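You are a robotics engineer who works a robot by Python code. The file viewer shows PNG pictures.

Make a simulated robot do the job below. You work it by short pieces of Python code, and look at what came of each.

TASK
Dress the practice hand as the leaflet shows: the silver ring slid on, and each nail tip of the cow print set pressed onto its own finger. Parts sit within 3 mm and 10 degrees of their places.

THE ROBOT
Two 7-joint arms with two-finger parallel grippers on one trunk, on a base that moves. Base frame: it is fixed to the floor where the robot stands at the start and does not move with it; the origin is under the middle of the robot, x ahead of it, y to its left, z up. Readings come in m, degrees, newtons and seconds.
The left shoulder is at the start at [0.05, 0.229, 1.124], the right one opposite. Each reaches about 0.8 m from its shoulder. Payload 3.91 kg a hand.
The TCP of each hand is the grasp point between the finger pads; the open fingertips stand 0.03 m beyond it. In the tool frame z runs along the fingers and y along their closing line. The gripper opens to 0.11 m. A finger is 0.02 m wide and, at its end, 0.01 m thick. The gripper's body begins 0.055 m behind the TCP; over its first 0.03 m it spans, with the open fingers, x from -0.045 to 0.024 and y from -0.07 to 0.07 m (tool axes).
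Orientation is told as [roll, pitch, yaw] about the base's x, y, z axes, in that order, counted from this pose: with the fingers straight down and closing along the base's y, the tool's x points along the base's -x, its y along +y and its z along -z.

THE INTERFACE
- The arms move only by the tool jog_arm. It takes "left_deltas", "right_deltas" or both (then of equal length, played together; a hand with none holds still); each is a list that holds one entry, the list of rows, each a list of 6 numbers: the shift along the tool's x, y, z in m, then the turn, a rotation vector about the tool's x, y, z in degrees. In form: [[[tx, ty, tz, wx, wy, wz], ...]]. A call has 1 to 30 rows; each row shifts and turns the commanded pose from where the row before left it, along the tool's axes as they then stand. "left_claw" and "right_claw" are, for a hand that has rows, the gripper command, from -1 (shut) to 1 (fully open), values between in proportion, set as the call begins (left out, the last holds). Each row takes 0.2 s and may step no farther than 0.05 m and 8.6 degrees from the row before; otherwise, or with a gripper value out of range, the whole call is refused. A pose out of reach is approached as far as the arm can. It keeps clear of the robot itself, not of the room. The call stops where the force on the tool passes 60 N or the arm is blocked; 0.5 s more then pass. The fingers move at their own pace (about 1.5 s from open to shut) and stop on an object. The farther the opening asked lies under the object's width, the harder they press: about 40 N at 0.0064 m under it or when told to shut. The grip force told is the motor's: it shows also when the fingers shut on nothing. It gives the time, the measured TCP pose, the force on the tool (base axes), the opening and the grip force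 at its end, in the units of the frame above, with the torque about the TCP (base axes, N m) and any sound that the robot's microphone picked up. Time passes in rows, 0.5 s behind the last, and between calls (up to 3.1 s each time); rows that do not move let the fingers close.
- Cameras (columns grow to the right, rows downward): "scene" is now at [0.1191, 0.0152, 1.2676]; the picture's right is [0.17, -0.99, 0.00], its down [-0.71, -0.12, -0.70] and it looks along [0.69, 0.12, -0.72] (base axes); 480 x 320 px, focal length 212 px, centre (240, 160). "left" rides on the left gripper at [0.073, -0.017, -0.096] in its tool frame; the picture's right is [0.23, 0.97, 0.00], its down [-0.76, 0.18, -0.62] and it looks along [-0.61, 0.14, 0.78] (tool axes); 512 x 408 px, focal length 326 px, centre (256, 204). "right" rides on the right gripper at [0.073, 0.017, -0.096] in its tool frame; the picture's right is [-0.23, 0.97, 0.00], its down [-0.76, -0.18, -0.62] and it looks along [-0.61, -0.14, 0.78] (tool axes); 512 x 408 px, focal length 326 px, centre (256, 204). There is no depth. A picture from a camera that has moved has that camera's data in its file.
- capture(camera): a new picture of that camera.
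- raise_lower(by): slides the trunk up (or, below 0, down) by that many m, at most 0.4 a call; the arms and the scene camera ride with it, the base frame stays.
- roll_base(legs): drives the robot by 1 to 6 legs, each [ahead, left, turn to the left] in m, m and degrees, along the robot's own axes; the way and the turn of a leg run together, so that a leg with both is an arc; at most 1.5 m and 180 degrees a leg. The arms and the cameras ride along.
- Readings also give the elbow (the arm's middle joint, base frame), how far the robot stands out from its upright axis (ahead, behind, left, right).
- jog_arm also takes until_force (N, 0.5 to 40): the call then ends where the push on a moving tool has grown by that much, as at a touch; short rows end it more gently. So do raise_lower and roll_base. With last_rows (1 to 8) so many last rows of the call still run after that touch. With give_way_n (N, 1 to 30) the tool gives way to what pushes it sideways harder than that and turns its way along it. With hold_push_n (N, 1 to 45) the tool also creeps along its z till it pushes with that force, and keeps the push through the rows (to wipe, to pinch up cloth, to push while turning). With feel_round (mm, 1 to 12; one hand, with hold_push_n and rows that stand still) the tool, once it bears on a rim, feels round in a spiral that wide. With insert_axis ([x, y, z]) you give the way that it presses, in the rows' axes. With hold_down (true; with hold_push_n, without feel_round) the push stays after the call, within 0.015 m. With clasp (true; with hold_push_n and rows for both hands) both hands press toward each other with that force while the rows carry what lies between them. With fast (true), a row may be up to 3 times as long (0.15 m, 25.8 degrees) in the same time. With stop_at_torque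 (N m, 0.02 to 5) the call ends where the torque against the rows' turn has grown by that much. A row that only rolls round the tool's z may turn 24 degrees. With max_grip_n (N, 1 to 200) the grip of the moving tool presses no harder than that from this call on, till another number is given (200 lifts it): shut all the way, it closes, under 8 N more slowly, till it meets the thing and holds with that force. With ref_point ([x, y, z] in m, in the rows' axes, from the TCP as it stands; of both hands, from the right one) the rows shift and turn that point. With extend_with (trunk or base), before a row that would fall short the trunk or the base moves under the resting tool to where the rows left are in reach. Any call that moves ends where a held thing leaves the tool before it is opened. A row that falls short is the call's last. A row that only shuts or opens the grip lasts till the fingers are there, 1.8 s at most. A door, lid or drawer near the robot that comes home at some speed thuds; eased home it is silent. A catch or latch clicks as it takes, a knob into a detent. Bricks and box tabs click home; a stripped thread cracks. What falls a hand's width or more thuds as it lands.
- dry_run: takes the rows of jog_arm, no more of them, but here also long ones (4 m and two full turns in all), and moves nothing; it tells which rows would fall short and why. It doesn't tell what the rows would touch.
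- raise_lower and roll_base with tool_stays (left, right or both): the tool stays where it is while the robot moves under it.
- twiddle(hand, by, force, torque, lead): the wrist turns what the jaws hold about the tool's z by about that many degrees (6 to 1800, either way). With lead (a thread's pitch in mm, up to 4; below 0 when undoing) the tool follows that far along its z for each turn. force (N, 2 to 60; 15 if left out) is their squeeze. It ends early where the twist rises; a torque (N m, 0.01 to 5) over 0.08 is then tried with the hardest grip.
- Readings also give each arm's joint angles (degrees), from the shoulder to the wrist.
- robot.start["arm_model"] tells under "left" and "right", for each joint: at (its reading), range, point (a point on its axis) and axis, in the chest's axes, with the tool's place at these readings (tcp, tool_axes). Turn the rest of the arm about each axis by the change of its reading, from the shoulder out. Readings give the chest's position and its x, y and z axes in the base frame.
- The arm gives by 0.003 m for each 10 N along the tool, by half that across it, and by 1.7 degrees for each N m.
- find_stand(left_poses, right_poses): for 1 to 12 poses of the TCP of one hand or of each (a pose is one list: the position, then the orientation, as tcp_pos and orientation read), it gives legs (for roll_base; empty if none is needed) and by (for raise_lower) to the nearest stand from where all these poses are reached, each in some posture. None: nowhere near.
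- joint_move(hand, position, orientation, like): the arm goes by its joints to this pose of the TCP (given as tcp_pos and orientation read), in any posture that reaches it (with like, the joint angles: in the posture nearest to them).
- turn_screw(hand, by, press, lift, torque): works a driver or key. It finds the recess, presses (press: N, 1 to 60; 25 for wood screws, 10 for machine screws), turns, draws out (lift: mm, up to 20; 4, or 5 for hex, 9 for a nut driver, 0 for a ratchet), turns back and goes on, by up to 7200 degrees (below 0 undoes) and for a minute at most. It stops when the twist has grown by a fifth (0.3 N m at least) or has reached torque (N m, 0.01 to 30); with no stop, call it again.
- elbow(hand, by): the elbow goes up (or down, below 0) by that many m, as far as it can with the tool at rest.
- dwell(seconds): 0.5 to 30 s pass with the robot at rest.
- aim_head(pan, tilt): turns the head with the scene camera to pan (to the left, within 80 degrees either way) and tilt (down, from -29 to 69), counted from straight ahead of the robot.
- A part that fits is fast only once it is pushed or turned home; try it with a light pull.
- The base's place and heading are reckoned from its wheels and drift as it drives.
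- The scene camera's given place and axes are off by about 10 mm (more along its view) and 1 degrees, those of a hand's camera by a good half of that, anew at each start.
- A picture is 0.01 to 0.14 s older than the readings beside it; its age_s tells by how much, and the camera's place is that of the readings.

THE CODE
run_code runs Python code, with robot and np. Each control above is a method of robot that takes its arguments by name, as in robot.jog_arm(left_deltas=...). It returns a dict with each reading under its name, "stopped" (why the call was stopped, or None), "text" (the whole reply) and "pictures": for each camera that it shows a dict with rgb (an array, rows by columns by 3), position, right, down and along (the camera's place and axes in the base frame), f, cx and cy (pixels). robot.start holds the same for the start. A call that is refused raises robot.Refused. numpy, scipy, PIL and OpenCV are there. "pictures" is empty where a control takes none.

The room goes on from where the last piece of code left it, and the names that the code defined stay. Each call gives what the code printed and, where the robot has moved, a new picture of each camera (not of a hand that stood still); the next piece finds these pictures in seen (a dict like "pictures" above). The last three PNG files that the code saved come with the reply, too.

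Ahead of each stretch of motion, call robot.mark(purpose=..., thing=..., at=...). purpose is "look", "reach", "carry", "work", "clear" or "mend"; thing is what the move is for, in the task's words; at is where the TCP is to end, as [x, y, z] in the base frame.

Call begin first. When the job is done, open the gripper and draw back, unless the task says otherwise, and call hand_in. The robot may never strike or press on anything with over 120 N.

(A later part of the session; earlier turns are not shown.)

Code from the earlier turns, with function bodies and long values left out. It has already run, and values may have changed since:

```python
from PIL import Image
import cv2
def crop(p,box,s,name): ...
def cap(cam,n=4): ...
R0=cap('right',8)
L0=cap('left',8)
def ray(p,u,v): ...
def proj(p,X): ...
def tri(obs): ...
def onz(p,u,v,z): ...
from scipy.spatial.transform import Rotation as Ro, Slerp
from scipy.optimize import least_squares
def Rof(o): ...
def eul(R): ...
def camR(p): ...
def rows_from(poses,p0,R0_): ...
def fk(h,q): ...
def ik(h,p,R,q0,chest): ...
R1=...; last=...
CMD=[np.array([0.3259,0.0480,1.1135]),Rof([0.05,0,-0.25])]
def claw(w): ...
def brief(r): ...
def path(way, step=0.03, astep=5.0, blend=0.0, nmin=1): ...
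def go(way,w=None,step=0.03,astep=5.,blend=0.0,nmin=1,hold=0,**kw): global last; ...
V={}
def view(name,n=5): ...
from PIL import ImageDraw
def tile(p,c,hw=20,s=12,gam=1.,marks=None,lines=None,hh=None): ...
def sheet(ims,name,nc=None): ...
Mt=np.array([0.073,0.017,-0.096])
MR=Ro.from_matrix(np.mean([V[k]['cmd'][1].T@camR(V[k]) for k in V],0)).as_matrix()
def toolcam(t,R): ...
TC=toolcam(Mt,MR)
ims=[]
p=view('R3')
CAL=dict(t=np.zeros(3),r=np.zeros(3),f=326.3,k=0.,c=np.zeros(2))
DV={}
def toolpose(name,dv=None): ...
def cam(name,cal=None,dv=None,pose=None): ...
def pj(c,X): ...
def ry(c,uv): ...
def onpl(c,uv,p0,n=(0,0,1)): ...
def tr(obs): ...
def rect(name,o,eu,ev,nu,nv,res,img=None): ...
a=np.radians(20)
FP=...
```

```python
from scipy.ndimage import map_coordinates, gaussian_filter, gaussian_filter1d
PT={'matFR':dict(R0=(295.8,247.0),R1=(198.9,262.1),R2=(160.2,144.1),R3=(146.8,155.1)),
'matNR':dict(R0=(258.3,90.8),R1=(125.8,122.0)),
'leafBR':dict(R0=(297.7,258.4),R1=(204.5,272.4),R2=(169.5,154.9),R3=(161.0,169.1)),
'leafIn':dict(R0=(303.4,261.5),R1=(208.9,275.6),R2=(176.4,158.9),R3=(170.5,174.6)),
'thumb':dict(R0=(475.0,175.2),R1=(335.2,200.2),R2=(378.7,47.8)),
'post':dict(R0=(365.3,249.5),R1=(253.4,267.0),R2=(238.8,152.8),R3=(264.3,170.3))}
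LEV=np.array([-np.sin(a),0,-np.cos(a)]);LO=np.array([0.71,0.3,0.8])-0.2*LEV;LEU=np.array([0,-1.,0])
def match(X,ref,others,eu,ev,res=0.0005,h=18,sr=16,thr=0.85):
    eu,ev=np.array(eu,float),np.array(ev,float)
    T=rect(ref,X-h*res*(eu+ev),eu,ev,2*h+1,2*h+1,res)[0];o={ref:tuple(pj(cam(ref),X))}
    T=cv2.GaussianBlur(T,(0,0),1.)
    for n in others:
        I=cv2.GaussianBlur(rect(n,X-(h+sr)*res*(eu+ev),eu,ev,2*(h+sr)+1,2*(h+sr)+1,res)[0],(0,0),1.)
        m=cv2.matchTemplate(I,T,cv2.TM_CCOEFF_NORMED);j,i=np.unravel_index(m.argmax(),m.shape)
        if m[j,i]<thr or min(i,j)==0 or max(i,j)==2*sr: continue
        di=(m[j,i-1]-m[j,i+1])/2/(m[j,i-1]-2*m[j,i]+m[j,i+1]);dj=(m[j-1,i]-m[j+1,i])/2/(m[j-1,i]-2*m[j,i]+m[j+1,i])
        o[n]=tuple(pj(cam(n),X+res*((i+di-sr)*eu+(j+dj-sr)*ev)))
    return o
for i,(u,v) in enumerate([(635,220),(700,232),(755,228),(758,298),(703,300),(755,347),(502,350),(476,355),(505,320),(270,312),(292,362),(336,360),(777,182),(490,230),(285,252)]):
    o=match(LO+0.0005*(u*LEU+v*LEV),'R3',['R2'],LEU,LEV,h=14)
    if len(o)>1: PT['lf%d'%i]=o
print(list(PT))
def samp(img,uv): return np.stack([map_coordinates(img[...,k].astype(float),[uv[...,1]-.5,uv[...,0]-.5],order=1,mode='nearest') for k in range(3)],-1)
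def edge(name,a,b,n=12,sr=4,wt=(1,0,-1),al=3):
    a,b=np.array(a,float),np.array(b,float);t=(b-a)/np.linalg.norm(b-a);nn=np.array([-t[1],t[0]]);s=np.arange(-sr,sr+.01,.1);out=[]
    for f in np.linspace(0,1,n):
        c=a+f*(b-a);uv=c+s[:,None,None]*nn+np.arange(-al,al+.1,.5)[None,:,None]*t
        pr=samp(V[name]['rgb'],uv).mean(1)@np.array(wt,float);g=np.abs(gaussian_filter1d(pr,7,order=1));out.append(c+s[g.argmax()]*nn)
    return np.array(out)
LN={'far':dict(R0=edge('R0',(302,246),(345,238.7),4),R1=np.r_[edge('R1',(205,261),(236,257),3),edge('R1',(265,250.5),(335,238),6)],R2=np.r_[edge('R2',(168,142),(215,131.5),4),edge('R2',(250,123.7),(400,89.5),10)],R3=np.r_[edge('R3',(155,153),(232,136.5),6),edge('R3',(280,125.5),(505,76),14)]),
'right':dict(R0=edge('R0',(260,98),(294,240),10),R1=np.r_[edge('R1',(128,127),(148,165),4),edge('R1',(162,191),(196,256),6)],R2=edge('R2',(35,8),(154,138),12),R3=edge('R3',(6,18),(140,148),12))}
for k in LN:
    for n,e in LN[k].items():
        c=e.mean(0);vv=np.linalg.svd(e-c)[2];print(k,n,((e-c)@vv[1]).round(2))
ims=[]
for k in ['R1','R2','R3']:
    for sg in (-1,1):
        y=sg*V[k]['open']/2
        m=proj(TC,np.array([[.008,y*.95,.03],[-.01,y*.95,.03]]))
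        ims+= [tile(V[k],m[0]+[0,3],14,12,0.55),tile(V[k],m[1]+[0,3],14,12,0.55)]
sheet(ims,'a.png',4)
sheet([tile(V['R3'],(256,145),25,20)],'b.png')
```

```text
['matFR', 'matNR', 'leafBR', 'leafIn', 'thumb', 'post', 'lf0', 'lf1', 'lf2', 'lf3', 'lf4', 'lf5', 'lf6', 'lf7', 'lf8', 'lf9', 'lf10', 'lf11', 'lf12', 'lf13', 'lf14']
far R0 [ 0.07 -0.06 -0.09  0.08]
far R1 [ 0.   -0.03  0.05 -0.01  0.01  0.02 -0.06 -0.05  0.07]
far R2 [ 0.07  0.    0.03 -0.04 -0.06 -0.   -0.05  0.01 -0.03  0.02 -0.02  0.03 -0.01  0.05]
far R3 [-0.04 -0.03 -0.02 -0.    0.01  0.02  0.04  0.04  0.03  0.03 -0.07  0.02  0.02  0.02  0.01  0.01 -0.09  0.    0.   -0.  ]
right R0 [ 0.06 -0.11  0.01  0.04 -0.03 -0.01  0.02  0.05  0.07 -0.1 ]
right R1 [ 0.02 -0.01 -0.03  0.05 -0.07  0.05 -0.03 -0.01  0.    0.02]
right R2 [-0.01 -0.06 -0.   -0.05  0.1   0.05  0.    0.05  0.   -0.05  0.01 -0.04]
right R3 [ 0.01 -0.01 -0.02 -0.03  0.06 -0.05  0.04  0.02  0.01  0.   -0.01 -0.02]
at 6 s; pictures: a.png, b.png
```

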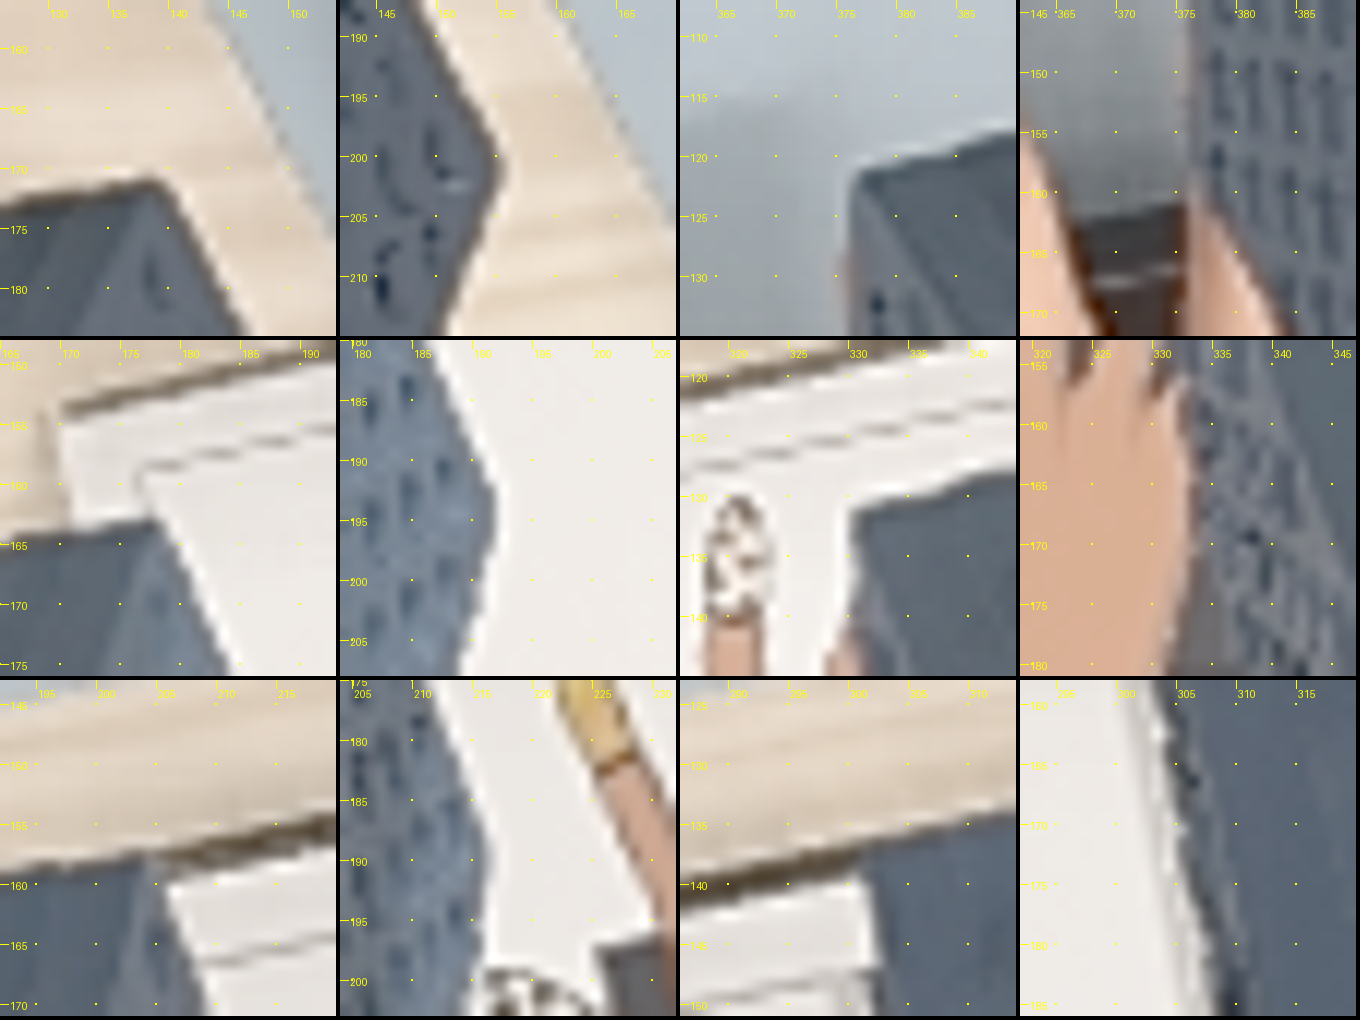

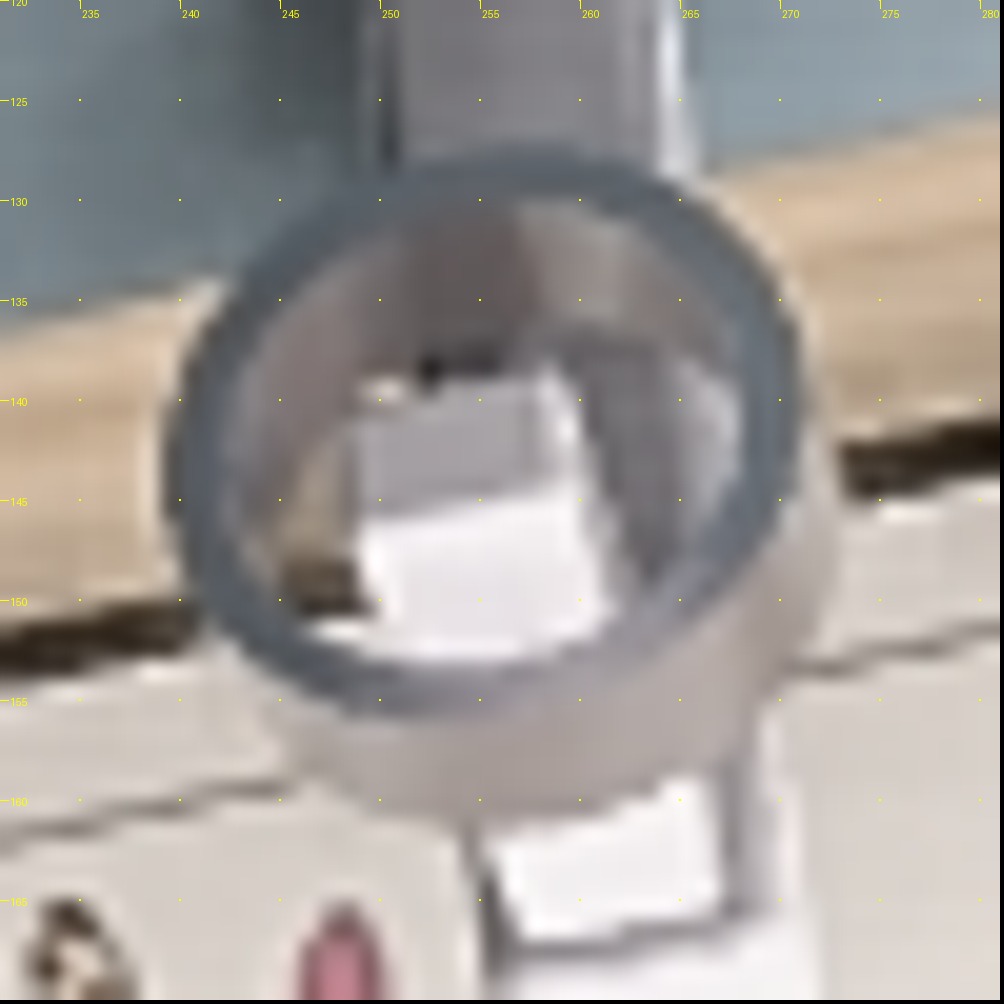

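```python
FC=[(.11,-1,1,(139.4,170.8)),(.11,-1,-1,(155.8,200.8)),(.11,1,1,(376.5,121.3)),(.11,1,-1,(376.7,158.7)),
(.07,-1,1,(178.3,162.8)),(.07,-1,-1,(192.2,193.3)),(.07,1,1,(330.1,131.2)),(.044,-1,1,(204.9,157.2)),(.044,-1,-1,(216.8,189)),(.044,1,1,(300.8,137.2))]
PT['ringF']=dict(R3=(255.2,141.7),R2=(231.5,133.2),R1=(248.2,252.3),R0=(363.8,233.8))
XP={};EX=np.array([0.0085,0.03,0.,0.,0.806,0.67,-0.14,0.,0.39,0.29])
def BA(sf=0.01,sz=0.001,sx=0.0005,verbose=True,st_=0.0003,sr_=0.05):
    global EX
    vs=sorted({n for o in PT.values() for n in o}|{n for o in LN.values() for n in o});ks=list(PT)
    for k in ks: XP[k]=tr(PT[k])[0]
    x0=np.r_[CAL['t'],CAL['r'],CAL['f']/1000,EX,np.concatenate([DV.get(n,np.zeros(6)) for n in vs]),np.concatenate([XP[k] for k in ks])]
    ob={n:([i for i,k in enumerate(ks) if n in PT[k]],np.array([PT[k][n] for k in ks if n in PT[k]]).reshape(-1,2)) for n in vs}
    def un(x):
        return dict(t=x[:3],r=x[3:6],f=x[6]*1000,k=0.,c=np.zeros(2)),x[7:17],x[17:17+6*len(vs)].reshape(-1,6),x[17+6*len(vs):].reshape(-1,3)
    def f(x,rep=False):
        cal,e,dv,X=un(x);res=[];cs={n:cam(n,cal,dv[i]) for i,n in enumerate(vs)}
        for i,n in enumerate(vs):
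            r=(pj(cs[n],X[ob[n][0]])-ob[n][1]);res.append(r.ravel()/0.3)
            if rep: print(n,'rms',np.sqrt((r**2).mean()).round(2) if len(r) else None,'dv',(dv[i,:3]*1000).round(2),np.degrees(dv[i,3:]).round(2),[(ks[j],q.round(1)) for j,q in zip(ob[n][0],r) if np.abs(q).max()>0.8])
            res.append(dv[i]/(np.r_[.005,.005,.0003,.001,.001,.01] if n=='R0' else np.r_[[st_]*3,[np.radians(sr_)]*3]))
        ex=np.array([np.cos(e[7]),np.sin(e[7]),0]);ey=np.array([-ex[1],ex[0],0]);C=np.array([e[5],e[6],e[4]])
        for k,(P,d) in {'far':(C,ey),'right':(C,ex),'near':(C+ex*(e[8]-e[5]),ey),'left':(C+ey*(e[9]-e[6]),ex)}.items():
            for n,uv in LN.get(k,{}).items():
                nn=np.cross(P-cs[n]['o'],d);nn/=np.linalg.norm(nn);r=ry(cs[n],uv)@nn*326;res.append(r/0.4)
                if rep and np.abs(r).max()>0.4: print('line',k,n,r.round(1))
        c=cam('tool',cal);r=pj(c,np.array([[e[3]+sx_*e[0],sg*(w/2+e[2]),e[1]] for w,sg,sx_,uv in FC]))-np.array([q[3] for q in FC]);res.append(r.ravel()/0.3)
        if rep: print('fing',r.round(1).ravel())
        res+=[cal['t']/0.006,cal['r']/0.012,[(cal['f']-326.3)/sf,(e[1]-0.03)/sz,e[2]/0.001,e[3]/sx,(e[8]-.39)/.05,(e[9]-.29)/.05]]
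        return np.concatenate(res)
    s=least_squares(f,x0,loss='soft_l1',f_scale=2,x_scale=1e-3);cal,e,dv,X=un(s.x);CAL.update(cal);EX=e
    for i,n in enumerate(vs): DV[n]=dv[i]
    for i,k in enumerate(ks): XP[k]=X[i]
    sd=np.sqrt(np.diag(np.linalg.inv(s.jac.T@s.jac)))
    if verbose: f(s.x,True)
    print('cost',round(s.cost,1),'t',(cal['t']*1000).round(2),'+-',(sd[:3]*1000).round(2),'r',np.degrees(cal['r']).round(2),np.degrees(sd[3:6]).round(2),'f',round(cal['f'],1),round(sd[6]*1000,1),'\nEX',e)
BA(sf=5,sz=0.005,sx=0.003,verbose=False);print(XP['ringF'])
BA(sf=5,verbose=False);print(XP['ringF'])
BA();print(XP['ringF'],XP['post'],XP['thumb'])
```

```text
cost 20.2 t [ 2.84  1.14 -8.51] +- [2.35 0.37 2.24] r [ 0.05 -0.01 -0.11] [0.14 0.11 0.07] f 323.1 2.0 
EX [ 0.0094  0.0271  0.0005 -0.0027  0.8097  0.6781 -0.1443  0.0131  0.39    0.29  ]
[ 0.6271 -0.0348  0.8529]
cost 21.6 t [ 5.62  1.02 -6.2 ] +- [0.83 0.35 1.37] r [-0.    0.04 -0.1 ] [0.12 0.1  0.07] f 323.0 1.8 
EX [ 0.0094  0.0294  0.0006 -0.0001  0.8052  0.6789 -0.1452  0.0131  0.39    0.29  ]
[ 0.6275 -0.035   0.8488]
R0 rms 0.19 dv [-1.32 -2.28 -0.19] [-0.02  0.04 -0.19] []
R1 rms 0.32 dv [0.19 0.31 0.22] [ 0.01 -0.09  0.11] [('ringF', array([ 0.9, -0.4]))]
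R2 rms 0.08 dv [-0.13 -0.1  -0.06] [-0.02  0.04 -0.01] []
R3 rms 0.05 dv [-0.05 -0.17  0.03] [ 0.02  0.01 -0.03] []
fing [ 0.1 -0.2 -0.2 -0.1  0.1  0.4 -0.1 -0.2  0.2 -0.3  0.1  0.4 -0.   0.  -0.2 -0.1 -0.   0.   0.1  0.1]
cost 23.2 t [ 6.65  1.45 -7.77] +- [0.6  0.26 1.1 ] r [-0.02 -0.03 -0.11] [0.12 0.09 0.07] f 326.3 0.0 
EX [ 0.0094  0.0291  0.0006 -0.0001  0.8072  0.6769 -0.1439  0.0135  0.39    0.29  ]
[ 0.6259 -0.035   0.8502] [ 0.6546 -0.0346  0.8582] [0.5439 0.1096 0.8576]
at 6 s; pictures: none, as the robot has not moved
```

```python
BA(sf=2,verbose=False)
def circ(C,ax,r,n=48):
    ax=np.array(ax)/np.linalg.norm(ax);u=np.cross(ax,[0,0,1.]) if abs(ax[2])<.95 else np.cross(ax,[0,1.,0]);u/=np.linalg.norm(u);v=np.cross(u,ax);t=np.linspace(0,2*np.pi,n+1)[:,None]
    return np.array(C)+r*(np.cos(t)*u+np.sin(t)*v)
ax=np.array([np.cos(.013),np.sin(.013),0]);C=XP['ringF'];print(C)
sheet([tile(V[n],pj(cam(n),C),22,14,lines=[pj(cam(n),circ(C,ax,.0113)),pj(cam(n),circ(C,ax,.0093)),pj(cam(n),circ(C+ax*.008,ax,.0113))]) for n in ['R2','R3']],'a.png')
U,W=np.meshgrid(np.arange(900),np.arange(1100));X=np.stack([0.71-W*.00025,0.3-U*.00025,0*U+0.85],-1)
uv=(proj(L0,X)-.5).astype(np.float32);top=cv2.remap(L0['rgb'],uv[...,0],uv[...,1],cv2.INTER_CUBIC)
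Lp=np.array([XP[k] for k in XP if k.startswith('lf') or k.startswith('leaf')]);c0=Lp.mean(0);nl=np.linalg.svd(Lp-c0)[2][2];nl*=np.sign(nl[2]);print(nl,((Lp-c0)@nl*1000).round(1))
eu=np.cross([0,0,1],nl);eu/=np.linalg.norm(eu);ev=np.cross(eu,nl);print(eu,ev)
cc=(XP['lf3']+XP['lf4'])/2;cc-=nl*((cc-c0)@nl)
lf=rect('R3',cc-0.03*eu-0.038*ev,eu,ev,900,1100,0.00007)[0]
sheet([Image.fromarray(top),Image.fromarray(lf)],'b.png')
cc=XP['lf9'];lf2=rect('R3',cc-0.03*eu-0.045*ev,eu,ev,1600,850,0.0001)[0];Image.fromarray(lf2).save('c.png')
```

```text
cost 22.2 t [ 6.02  1.19 -6.81] +- [0.76 0.33 1.29] r [-0.01  0.01 -0.11] [0.12 0.1  0.07] f 324.3 1.5 
EX [ 0.0094  0.0293  0.0006 -0.0001  0.806   0.6781 -0.1447  0.0133  0.39    0.29  ]
[ 0.6269 -0.035   0.8493]
[-0.8673 -0.013   0.4976] [-0.5  1.  -0.1 -0.5 -0.   1.5  0.1 -1.1 -0.8  0.   0.5 -0.3 -0.2 -0.  -0.6  0.1  0.7]
[ 0.0149 -0.9999  0.    ] [-0.4975 -0.0074 -0.8674]
at 6 s; pictures: a.png, b.png, c.png
```

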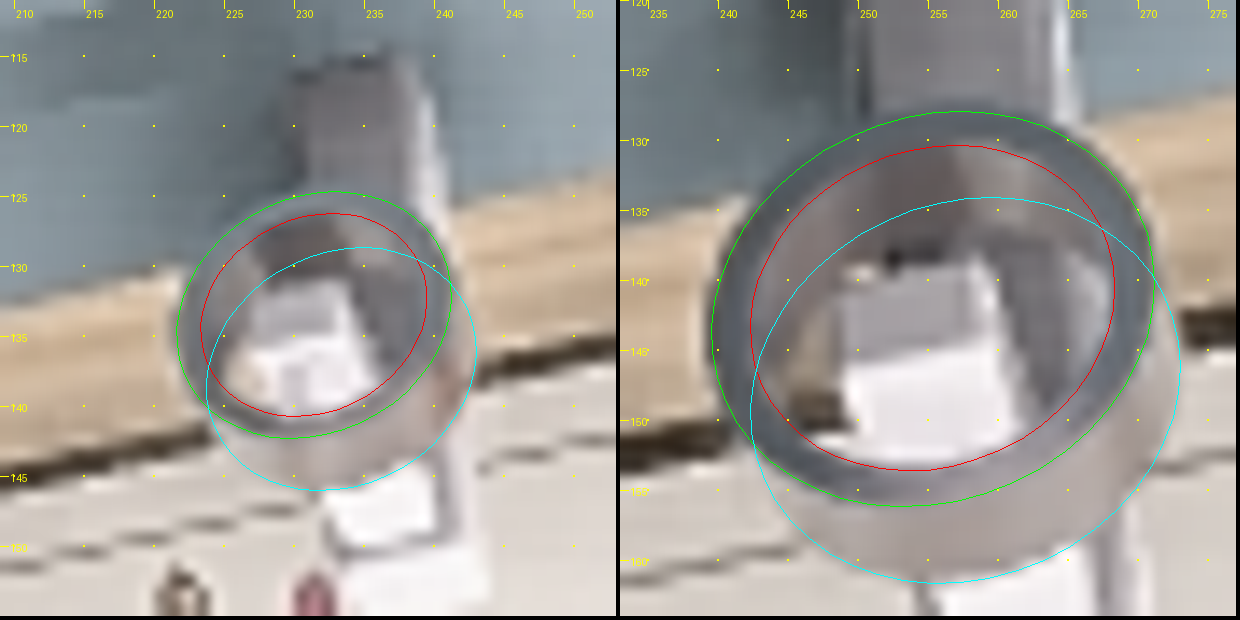

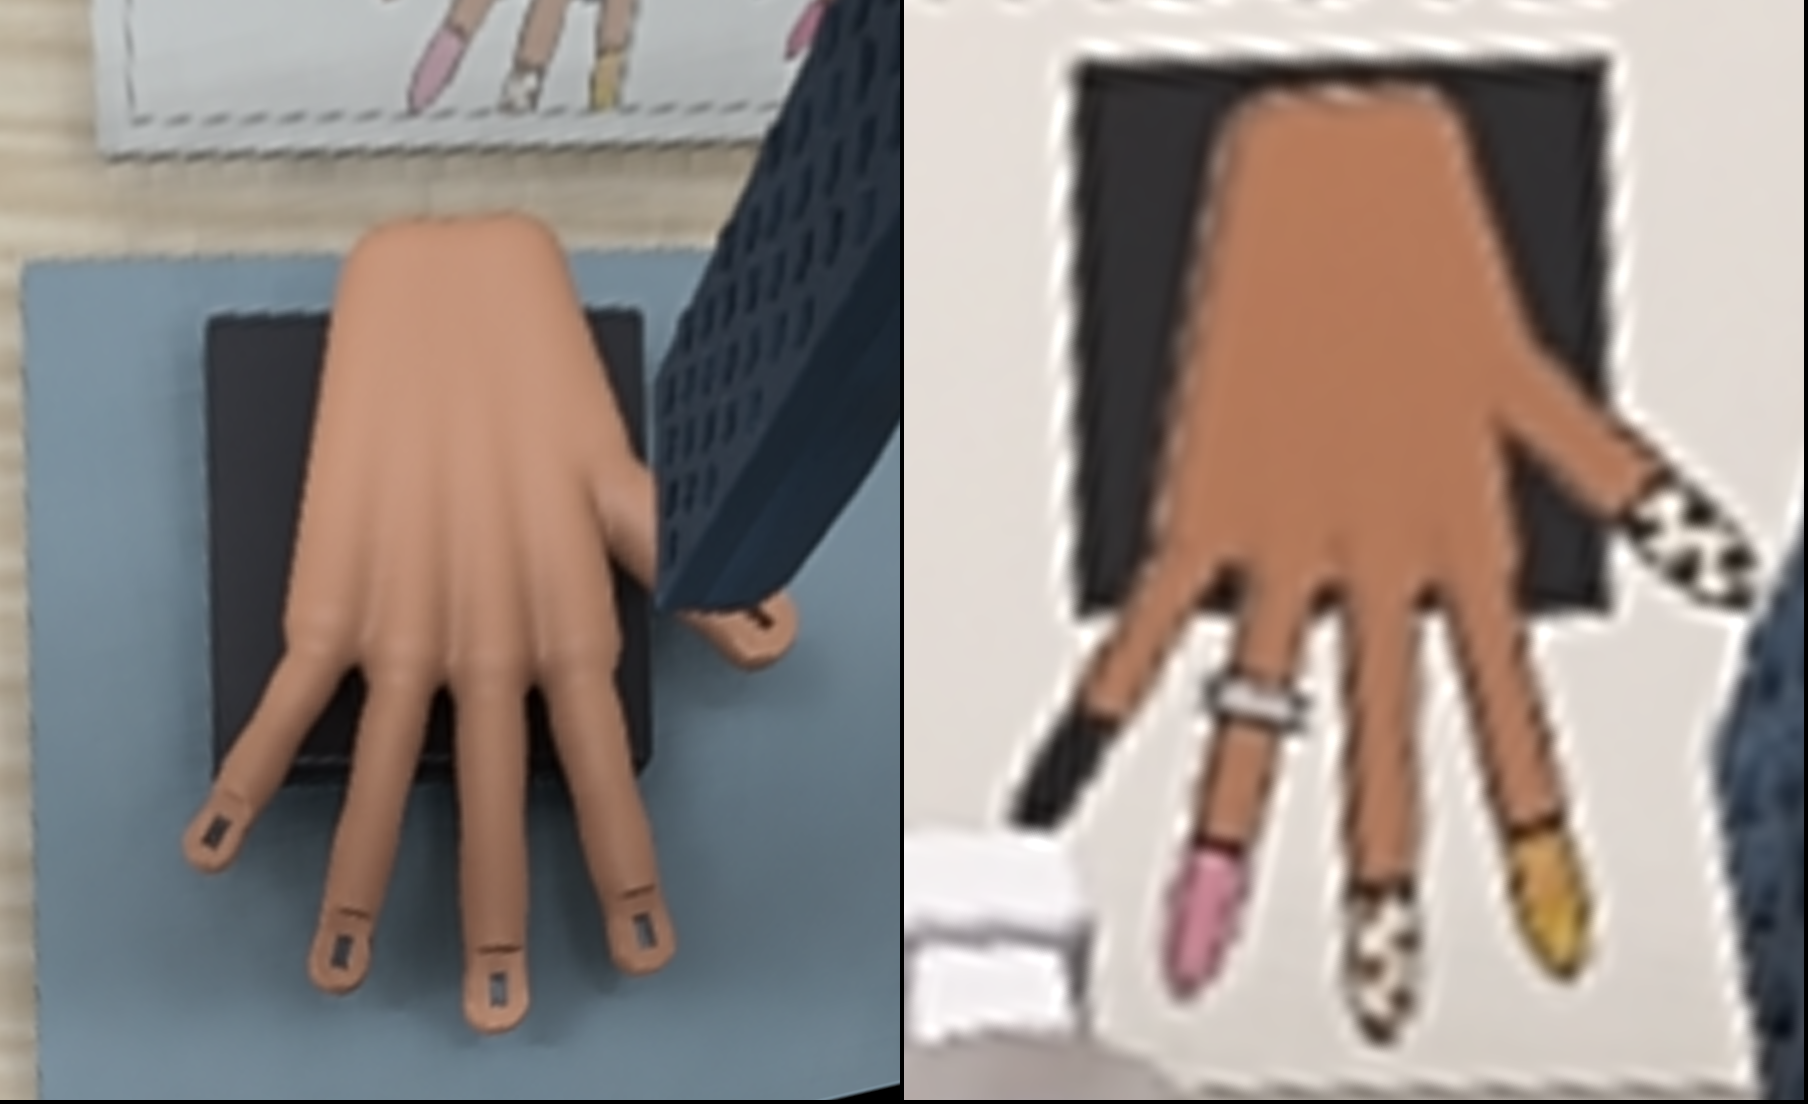

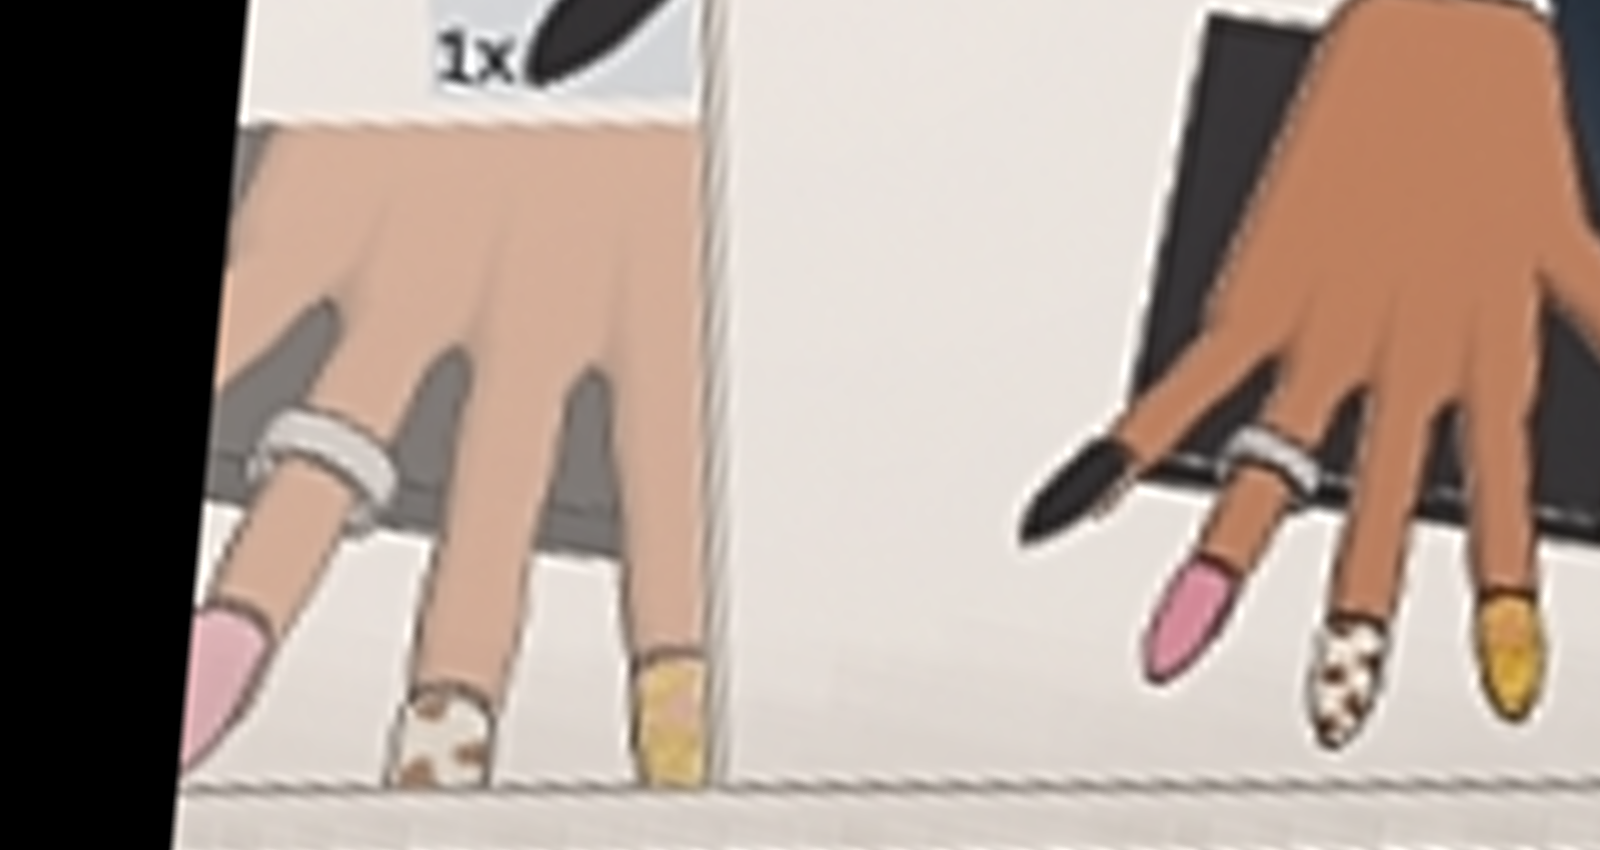

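```python
Rg=Rof([0,-30,0.75]);RC=XP['ringF']+0.004*ax
def ringgrasp(RC): return RC+0.0035*ax+[0,0,-0.002]-Rg@np.array([EX[3]-EX[0],0,EX[1]])
G=ringgrasp(RC);print(G)
robot.mark(purpose='reach',thing='silver ring',at=G.tolist())
go([(G-0.018*Rg[:,2],Rg)],w=0.034,step=0.025)
p=view('R4');C=XP['ringF'];n='R4'
sheet([tile(V[n],pj(cam(n),C)+[0,10],60,10,0.8,lines=[pj(cam(n),circ(C,ax,.0113)),pj(cam(n),circ(C,ax,.0093)),pj(cam(n),circ(C+ax*.008,ax,.0113))],hh=48)],'a.png')
```

```text
[ 0.6115 -0.0352  0.8679]
t 7.3 stop None | tcp [0.6021, -0.034, 0.8837] [0.1, -30.2, 0.5] F [0.6, 0.2, -0.5] T [-0.01, -0.02, 0.03] open 0.0338 gf 0.1
    {"right joints allow a turn about the tool's z of": [330.0, -50.0]}
   cmd [ 0.6025 -0.0353  0.8835] [ -0.   -30.     0.75]
mount rd [ 0.0732  0.0175 -0.0952] cmd [ 0.0737  0.0192 -0.0953]
at 7 s; pictures: scene, right, a.png
```

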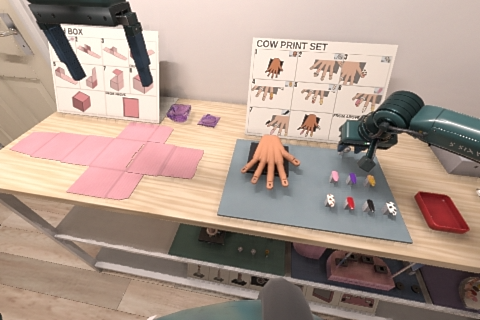

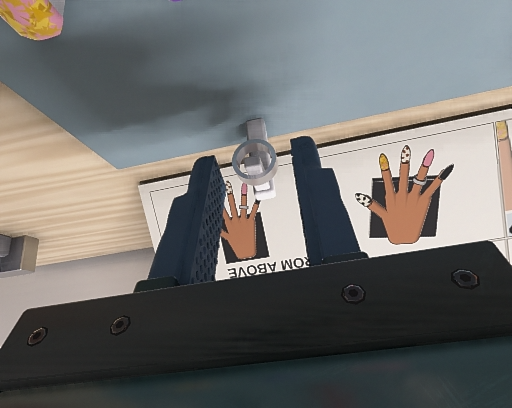

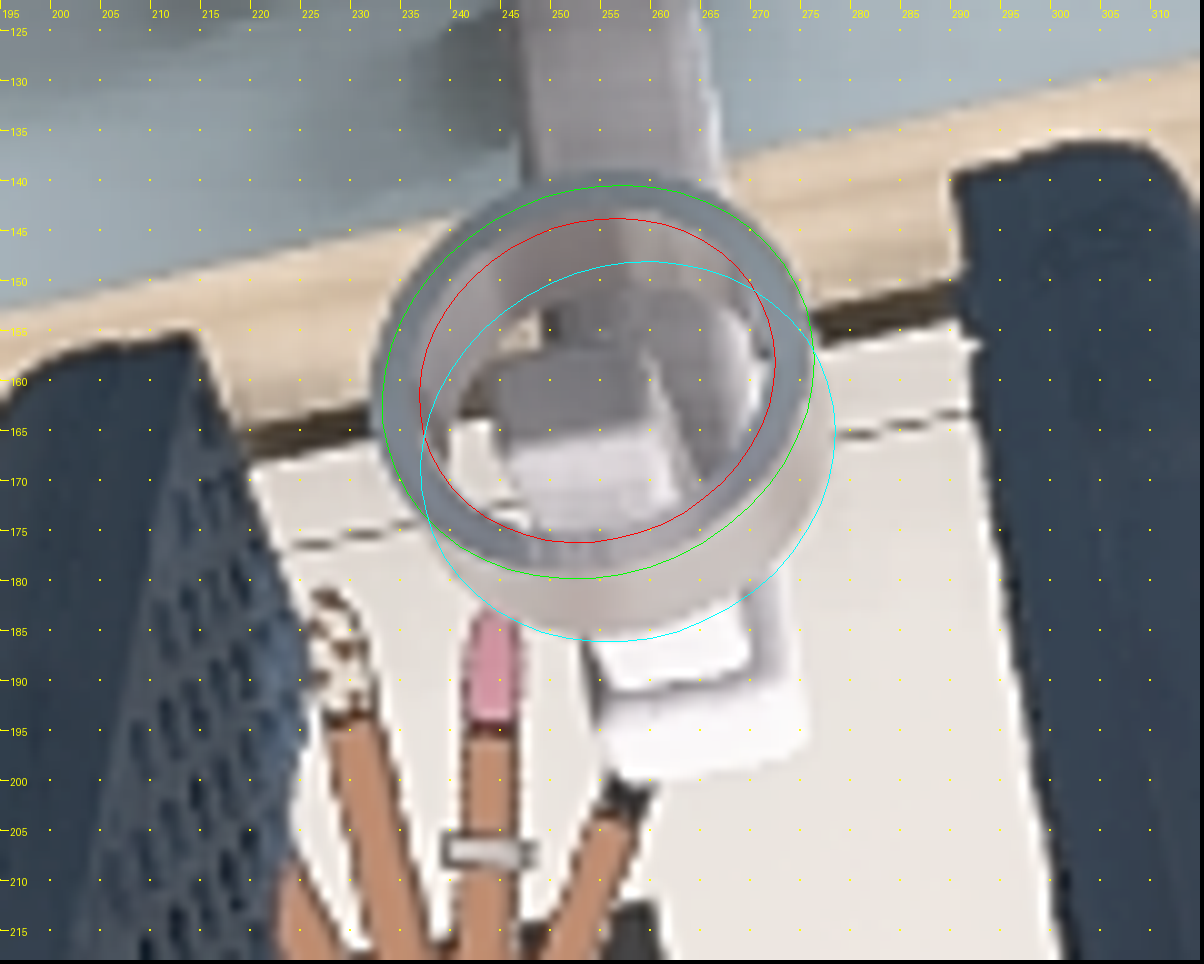

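```python
print(last['pictures']['right']['position'] if last['pictures'] else None,V['R4']['position'],seen['right']['position'])
p=view('R4')
for n in ['R1','R2','R3','R4']:
    t,R=toolpose(n,np.zeros(6));print(n,((t-V[n]['cmd'][0])*1000).round(1),(eul(R)-eul(V[n]['cmd'][1])).round(2),((V[n]['tcp']-V[n]['cmd'][0])*1000).round(1))
for k in list(PT):
    if k.startswith('lf'):
        o=match(XP[k],'R3',['R4'],eu,ev,res=0.0004,h=16,thr=0.93)
        if 'R4' in o: PT[k]['R4']=o['R4']
PT['ringF']['R4']=(254.2,159.0)
def matedge(n,k,a,b,m=10):
    e=EX;ex=np.array([np.cos(e[7]),np.sin(e[7]),0]);ey=np.array([-ex[1],ex[0],0]);C=np.array([e[5],e[6],e[4]])
    P,d={'far':(C,ey),'right':(C,ex),'near':(C+ex*(e[8]-e[5]),ey),'left':(C+ey*(e[9]-e[6]),ex)}[k]
    c=cam(n);ab=[pj(c,P+d*((onpl(c,q,e[4])-P)@d)) for q in (a,b)];E=edge(n,*ab,m)
    LN.setdefault(k,{});LN[k][n]=np.r_[LN[k].get(n,np.zeros((0,2))),E]
matedge('R4','far',(125,167),(225,146),6);matedge('R4','far',(280,134),(505,87),10);matedge('R4','right',(6,86),(108,162),10)
FC+=[(.034,-1,1,(214.5,155.1)),(.034,1,1,(290.0,139.4))]
BA(sf=3);print(XP['ringF'])
cc=XP['lf8'];lf2=rect('R4',cc-0.06*eu-0.055*ev,eu,ev,1000,900,0.0001)[0];Image.fromarray(lf2).save('c.png')
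cc=(XP['lf3']+XP['lf4'])/2
lf=rect('R4',cc-0.03*eu-0.038*ev,eu,ev,900,1100,0.00007)[0];lfb=rect('R3',cc-0.03*eu-0.038*ev,eu,ev,900,1100,0.00007)[0]
sheet([Image.fromarray(lf),Image.fromarray(lfb)],'b.png')
```

```text
None [ 0.4908 -0.0176  0.9292] [ 0.4908 -0.0176  0.9292]
mount rd [ 0.0732  0.0175 -0.0952] cmd [ 0.0737  0.0192 -0.0953]
R1 [-0.6 -0.2  0. ] [-0.12 -0.02 -0.07] [-0.1 -0.2  0.1]
R2 [-0.5 -0.1  0. ] [0.09 0.02 0.08] [-1.7 -0.5  2.1]
R3 [-0.5 -0.4 -0.2] [-0.05  0.08  0.2 ] [-1.  -0.9  0.3]
R4 [-0.1  1.9 -0.6] [ 0.18 -0.21 -0.28] [-0.4  1.3  0.2]
R0 rms 0.2 dv [-1.71 -3.42 -0.2 ] [-0.01  0.05 -0.28] []
R1 rms 0.34 dv [0.16 0.31 0.17] [ 0.02 -0.06  0.09] [('ringF', array([ 1. , -0.3]))]
R2 rms 0.07 dv [-0.08 -0.1   0.05] [-0.02  0.01 -0.02] []
R3 rms 0.06 dv [-0.17 -0.23 -0.05] [ 0.03  0.01 -0.04] []
R4 rms 0.07 dv [0.09 0.05 0.03] [-0.02  0.    0.02] []
fing [ 0.  -0.2 -0.2 -0.1  0.1  0.3 -0.1 -0.2  0.2 -0.3  0.   0.4  0.1  0.  -0.3 -0.1 -0.1  0.   0.1  0.   0.3 -0.1 -0.1  0.1]
cost 24.7 t [ 5.88  1.23 -6.8 ] +- [0.74 0.3  1.26] r [ 0.03 -0.01 -0.12] [0.09 0.09 0.06] f 323.7 1.6 
EX [ 0.0094  0.0294  0.0007 -0.0001  0.8057  0.678  -0.1451  0.0128  0.39    0.29  ]
[ 0.6273 -0.0351  0.8487]
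at 7 s; pictures: c.png, b.png
```

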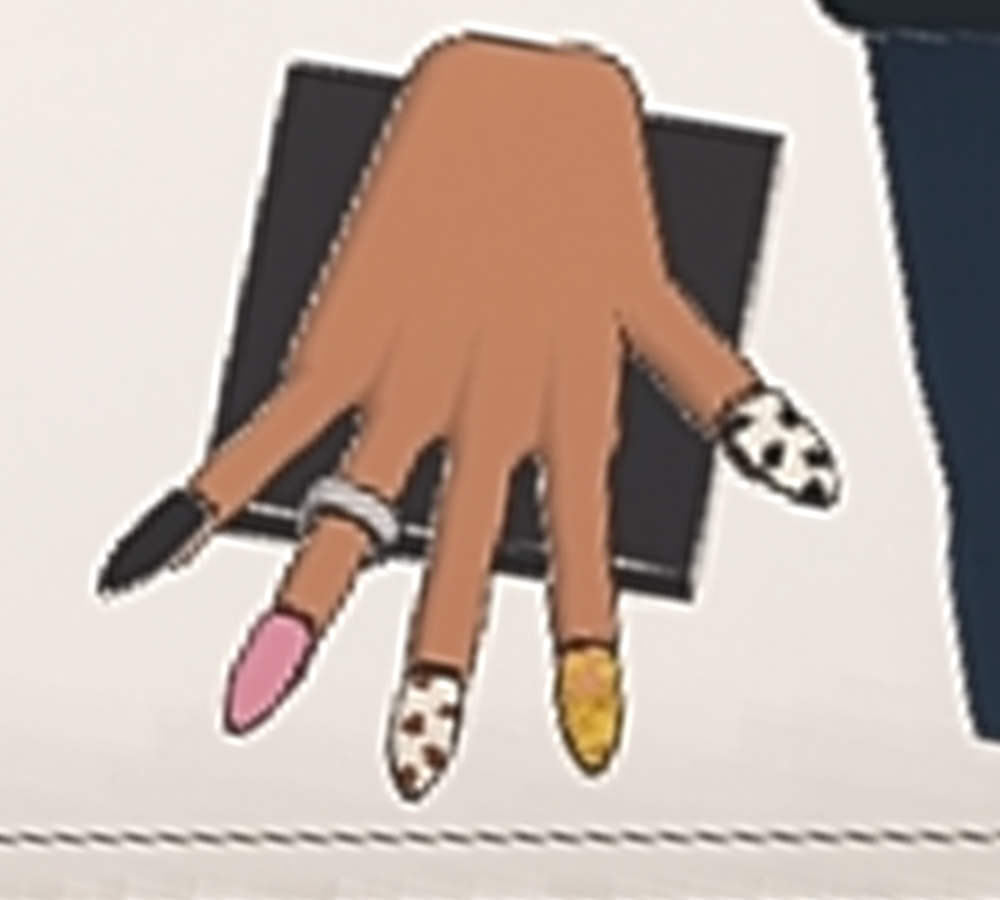

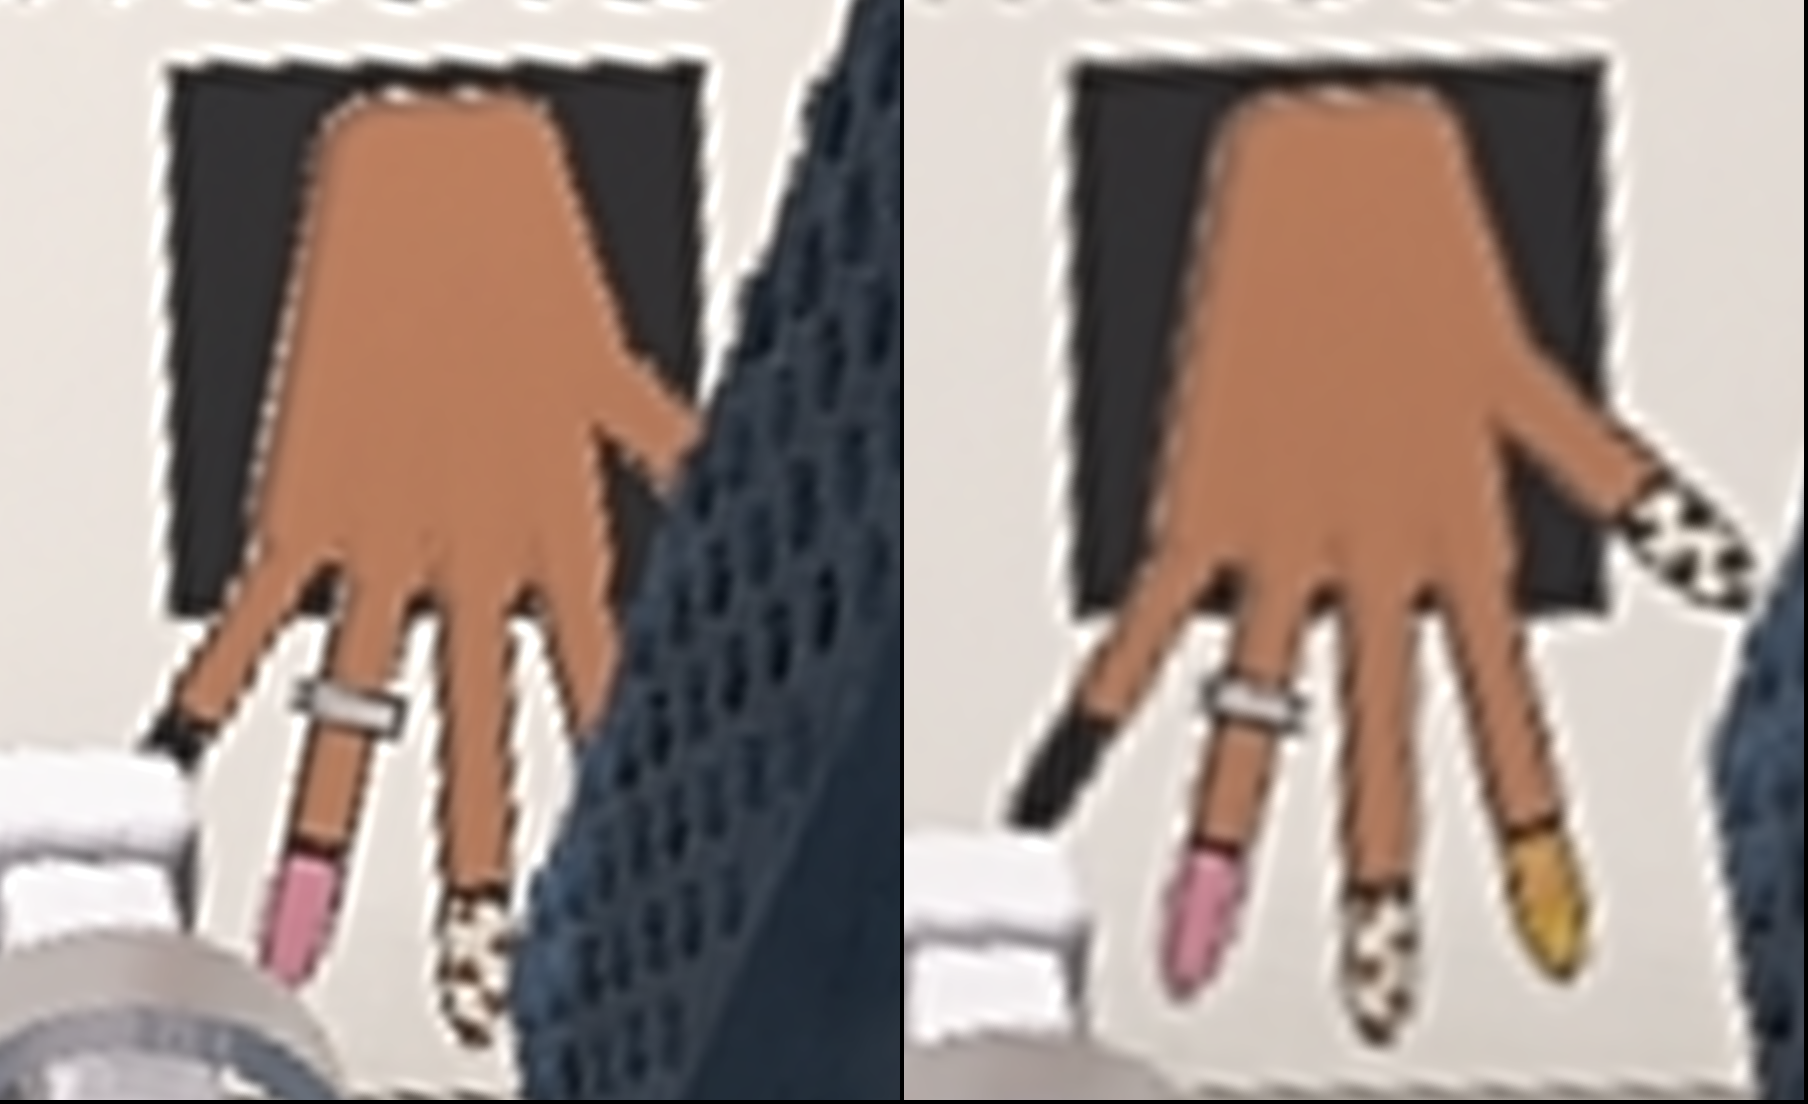

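```python
def now():
    p=robot.capture(camera='right')['pictures']['right'];R=Ro.from_matrix(camR(p)).as_matrix()@MR.T;t=p['position']-R@Mt
    print('   now',t,eul(R).round(2),'err',((t-CMD[0])*1000).round(1),(eul(R)-eul(CMD[1])).round(2));return t,R
RC=XP['ringF']+0.004*ax;G=ringgrasp(RC);print(G)
robot.mark(purpose='reach',thing='silver ring',at=G.tolist())
go([(G+[0,-0.001,0.0003],Rg)],step=0.008)
t,R=now();p=view('R5');C=XP['ringF'];n='R5'
print('ring in tool',R.T@(RC-t))
sheet([tile(V[n],pj(cam(n),C)+[0,0],60,10,0.8,lines=[pj(cam(n),circ(C,ax,.0115)),pj(cam(n),circ(C,ax,.0093)),pj(cam(n),circ(C+ax*.008,ax,.0115))],hh=48)],'a.png')
```

```text
[ 0.6118 -0.0353  0.8674]
t 8.2 stop None | tcp [0.6105, -0.0359, 0.8676] [0.0, -30.2, 0.5] F [0.6, -0.3, 0.7] T [0.0, -0.02, 0.0] open 0.0338 gf 0.1
    {"right joints allow a turn about the tool's z of": [330.0, -50.0]}
   cmd [ 0.6118 -0.0363  0.8677] [ -0.   -30.     0.75]
   now [ 0.611  -0.035   0.8683] [  0.1  -30.29   0.64] err [-0.9  1.3  0.6] [ 0.1  -0.29 -0.11]
mount rd [ 0.0724  0.0175 -0.0963] cmd [ 0.0739  0.0184 -0.0966]
ring in tool [-0.0077 -0.0004  0.0272]
at 8 s; pictures: scene, right, a.png
```

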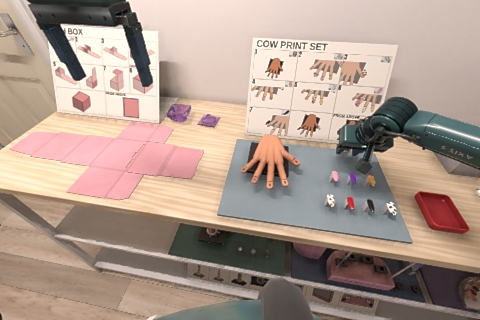

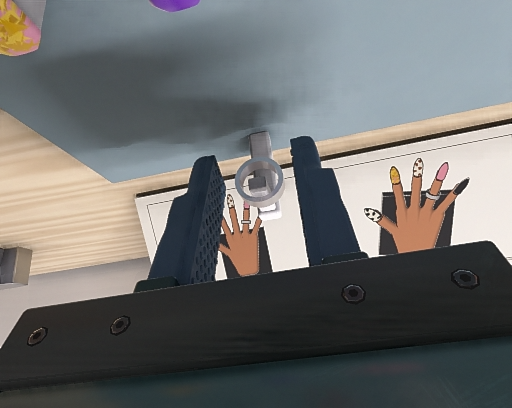

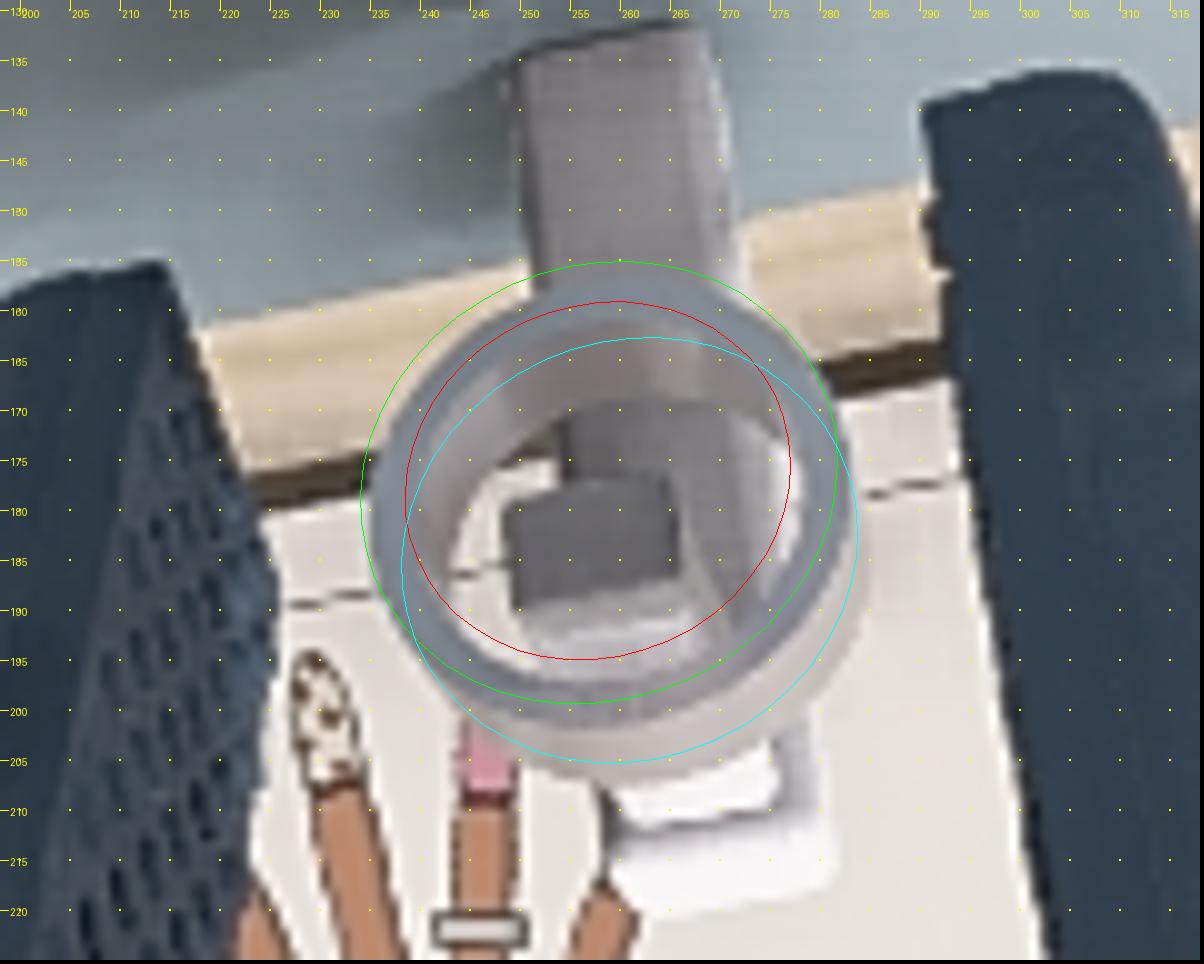

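```python
for k in list(PT):
    if k.startswith('lf'):
        o=match(XP[k],'R3',['R5'],eu,ev,res=0.0004,h=16,thr=0.93)
        if 'R5' in o: PT[k]['R5']=o['R5']
PT['ringF']['R5']=(259.0,179.5)
matedge('R5','far',(120,181),(155,173),3);matedge('R5','far',(325,136),(505,99),10);matedge('R5','right',(6,114),(104,178),10)
BA(sf=3,st_=0.0006,sr_=0.12);print(XP['ringF'])
for n in ['R1','R2','R3','R4','R5']:
    t,R=toolpose(n);print(n,((t-V[n]['cmd'][0])*1000).round(1),(eul(R)-eul(V[n]['cmd'][1])).round(2),((V[n]['tcp']-V[n]['cmd'][0])*1000).round(1))
RC=XP['ringF']+0.004*ax
print('ring in tool',R.T@(RC-t),'corner-ring',t+R@np.array([EX[3]-EX[0],0,EX[1]])-RC)
```

```text
R0 rms 0.19 dv [-0.85 -1.89 -0.13] [-0.01  0.02 -0.23] []
R1 rms 0.29 dv [0.24 0.48 0.34] [ 0.05 -0.15  0.16] [('ringF', array([ 0.8, -0.4]))]
R2 rms 0.07 dv [-0.07  0.08  0.15] [-0.02  0.01 -0.01] []
R3 rms 0.05 dv [-0.25 -0.13  0.31] [ 0.05  0.   -0.03] []
R4 rms 0.07 dv [0.15 0.05 0.49] [-0.03  0.01  0.06] []
R5 rms 0.04 dv [-0.07 -0.46 -0.88] [-0.04  0.01 -0.04] []
fing [ 0.1 -0.2 -0.2 -0.1  0.1  0.3 -0.  -0.2  0.2 -0.2  0.   0.4  0.  -0.  -0.3 -0.  -0.1  0.1  0.1  0.   0.3 -0.1 -0.1  0.1]
cost 21.6 t [ 6.36  1.61 -6.93] +- [0.82 0.38 1.24] r [ 0.03 -0.1  -0.11] [0.12 0.12 0.06] f 325.7 1.9 
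EX [ 0.0094  0.0299  0.0007 -0.0001  0.8067  0.6769 -0.1441  0.0124  0.39    0.29  ]
[ 0.6263 -0.0349  0.8495]
R1 [-0.3  0.3  0.4] [-0.08 -0.16  0.09] [-0.1 -0.2  0.1]
R2 [-0.5 -0.   0.2] [0.07 0.03 0.08] [-1.7 -0.5  2.1]
R3 [-0.7 -0.5  0.1] [0.   0.08 0.14] [-1.  -0.9  0.3]
R4 [ 0.   2.  -0.1] [ 0.15 -0.2  -0.2 ] [-0.4  1.3  0.2]
R5 [-0.9  0.9 -0.2] [ 0.05 -0.28 -0.13] [-1.3  0.4 -0.1]
ring in tool [-0.0077  0.0003  0.0253] corner-ring [ 0.0039 -0.0003 -0.0031]
at 8 s; pictures: none, as the robot has not moved
```

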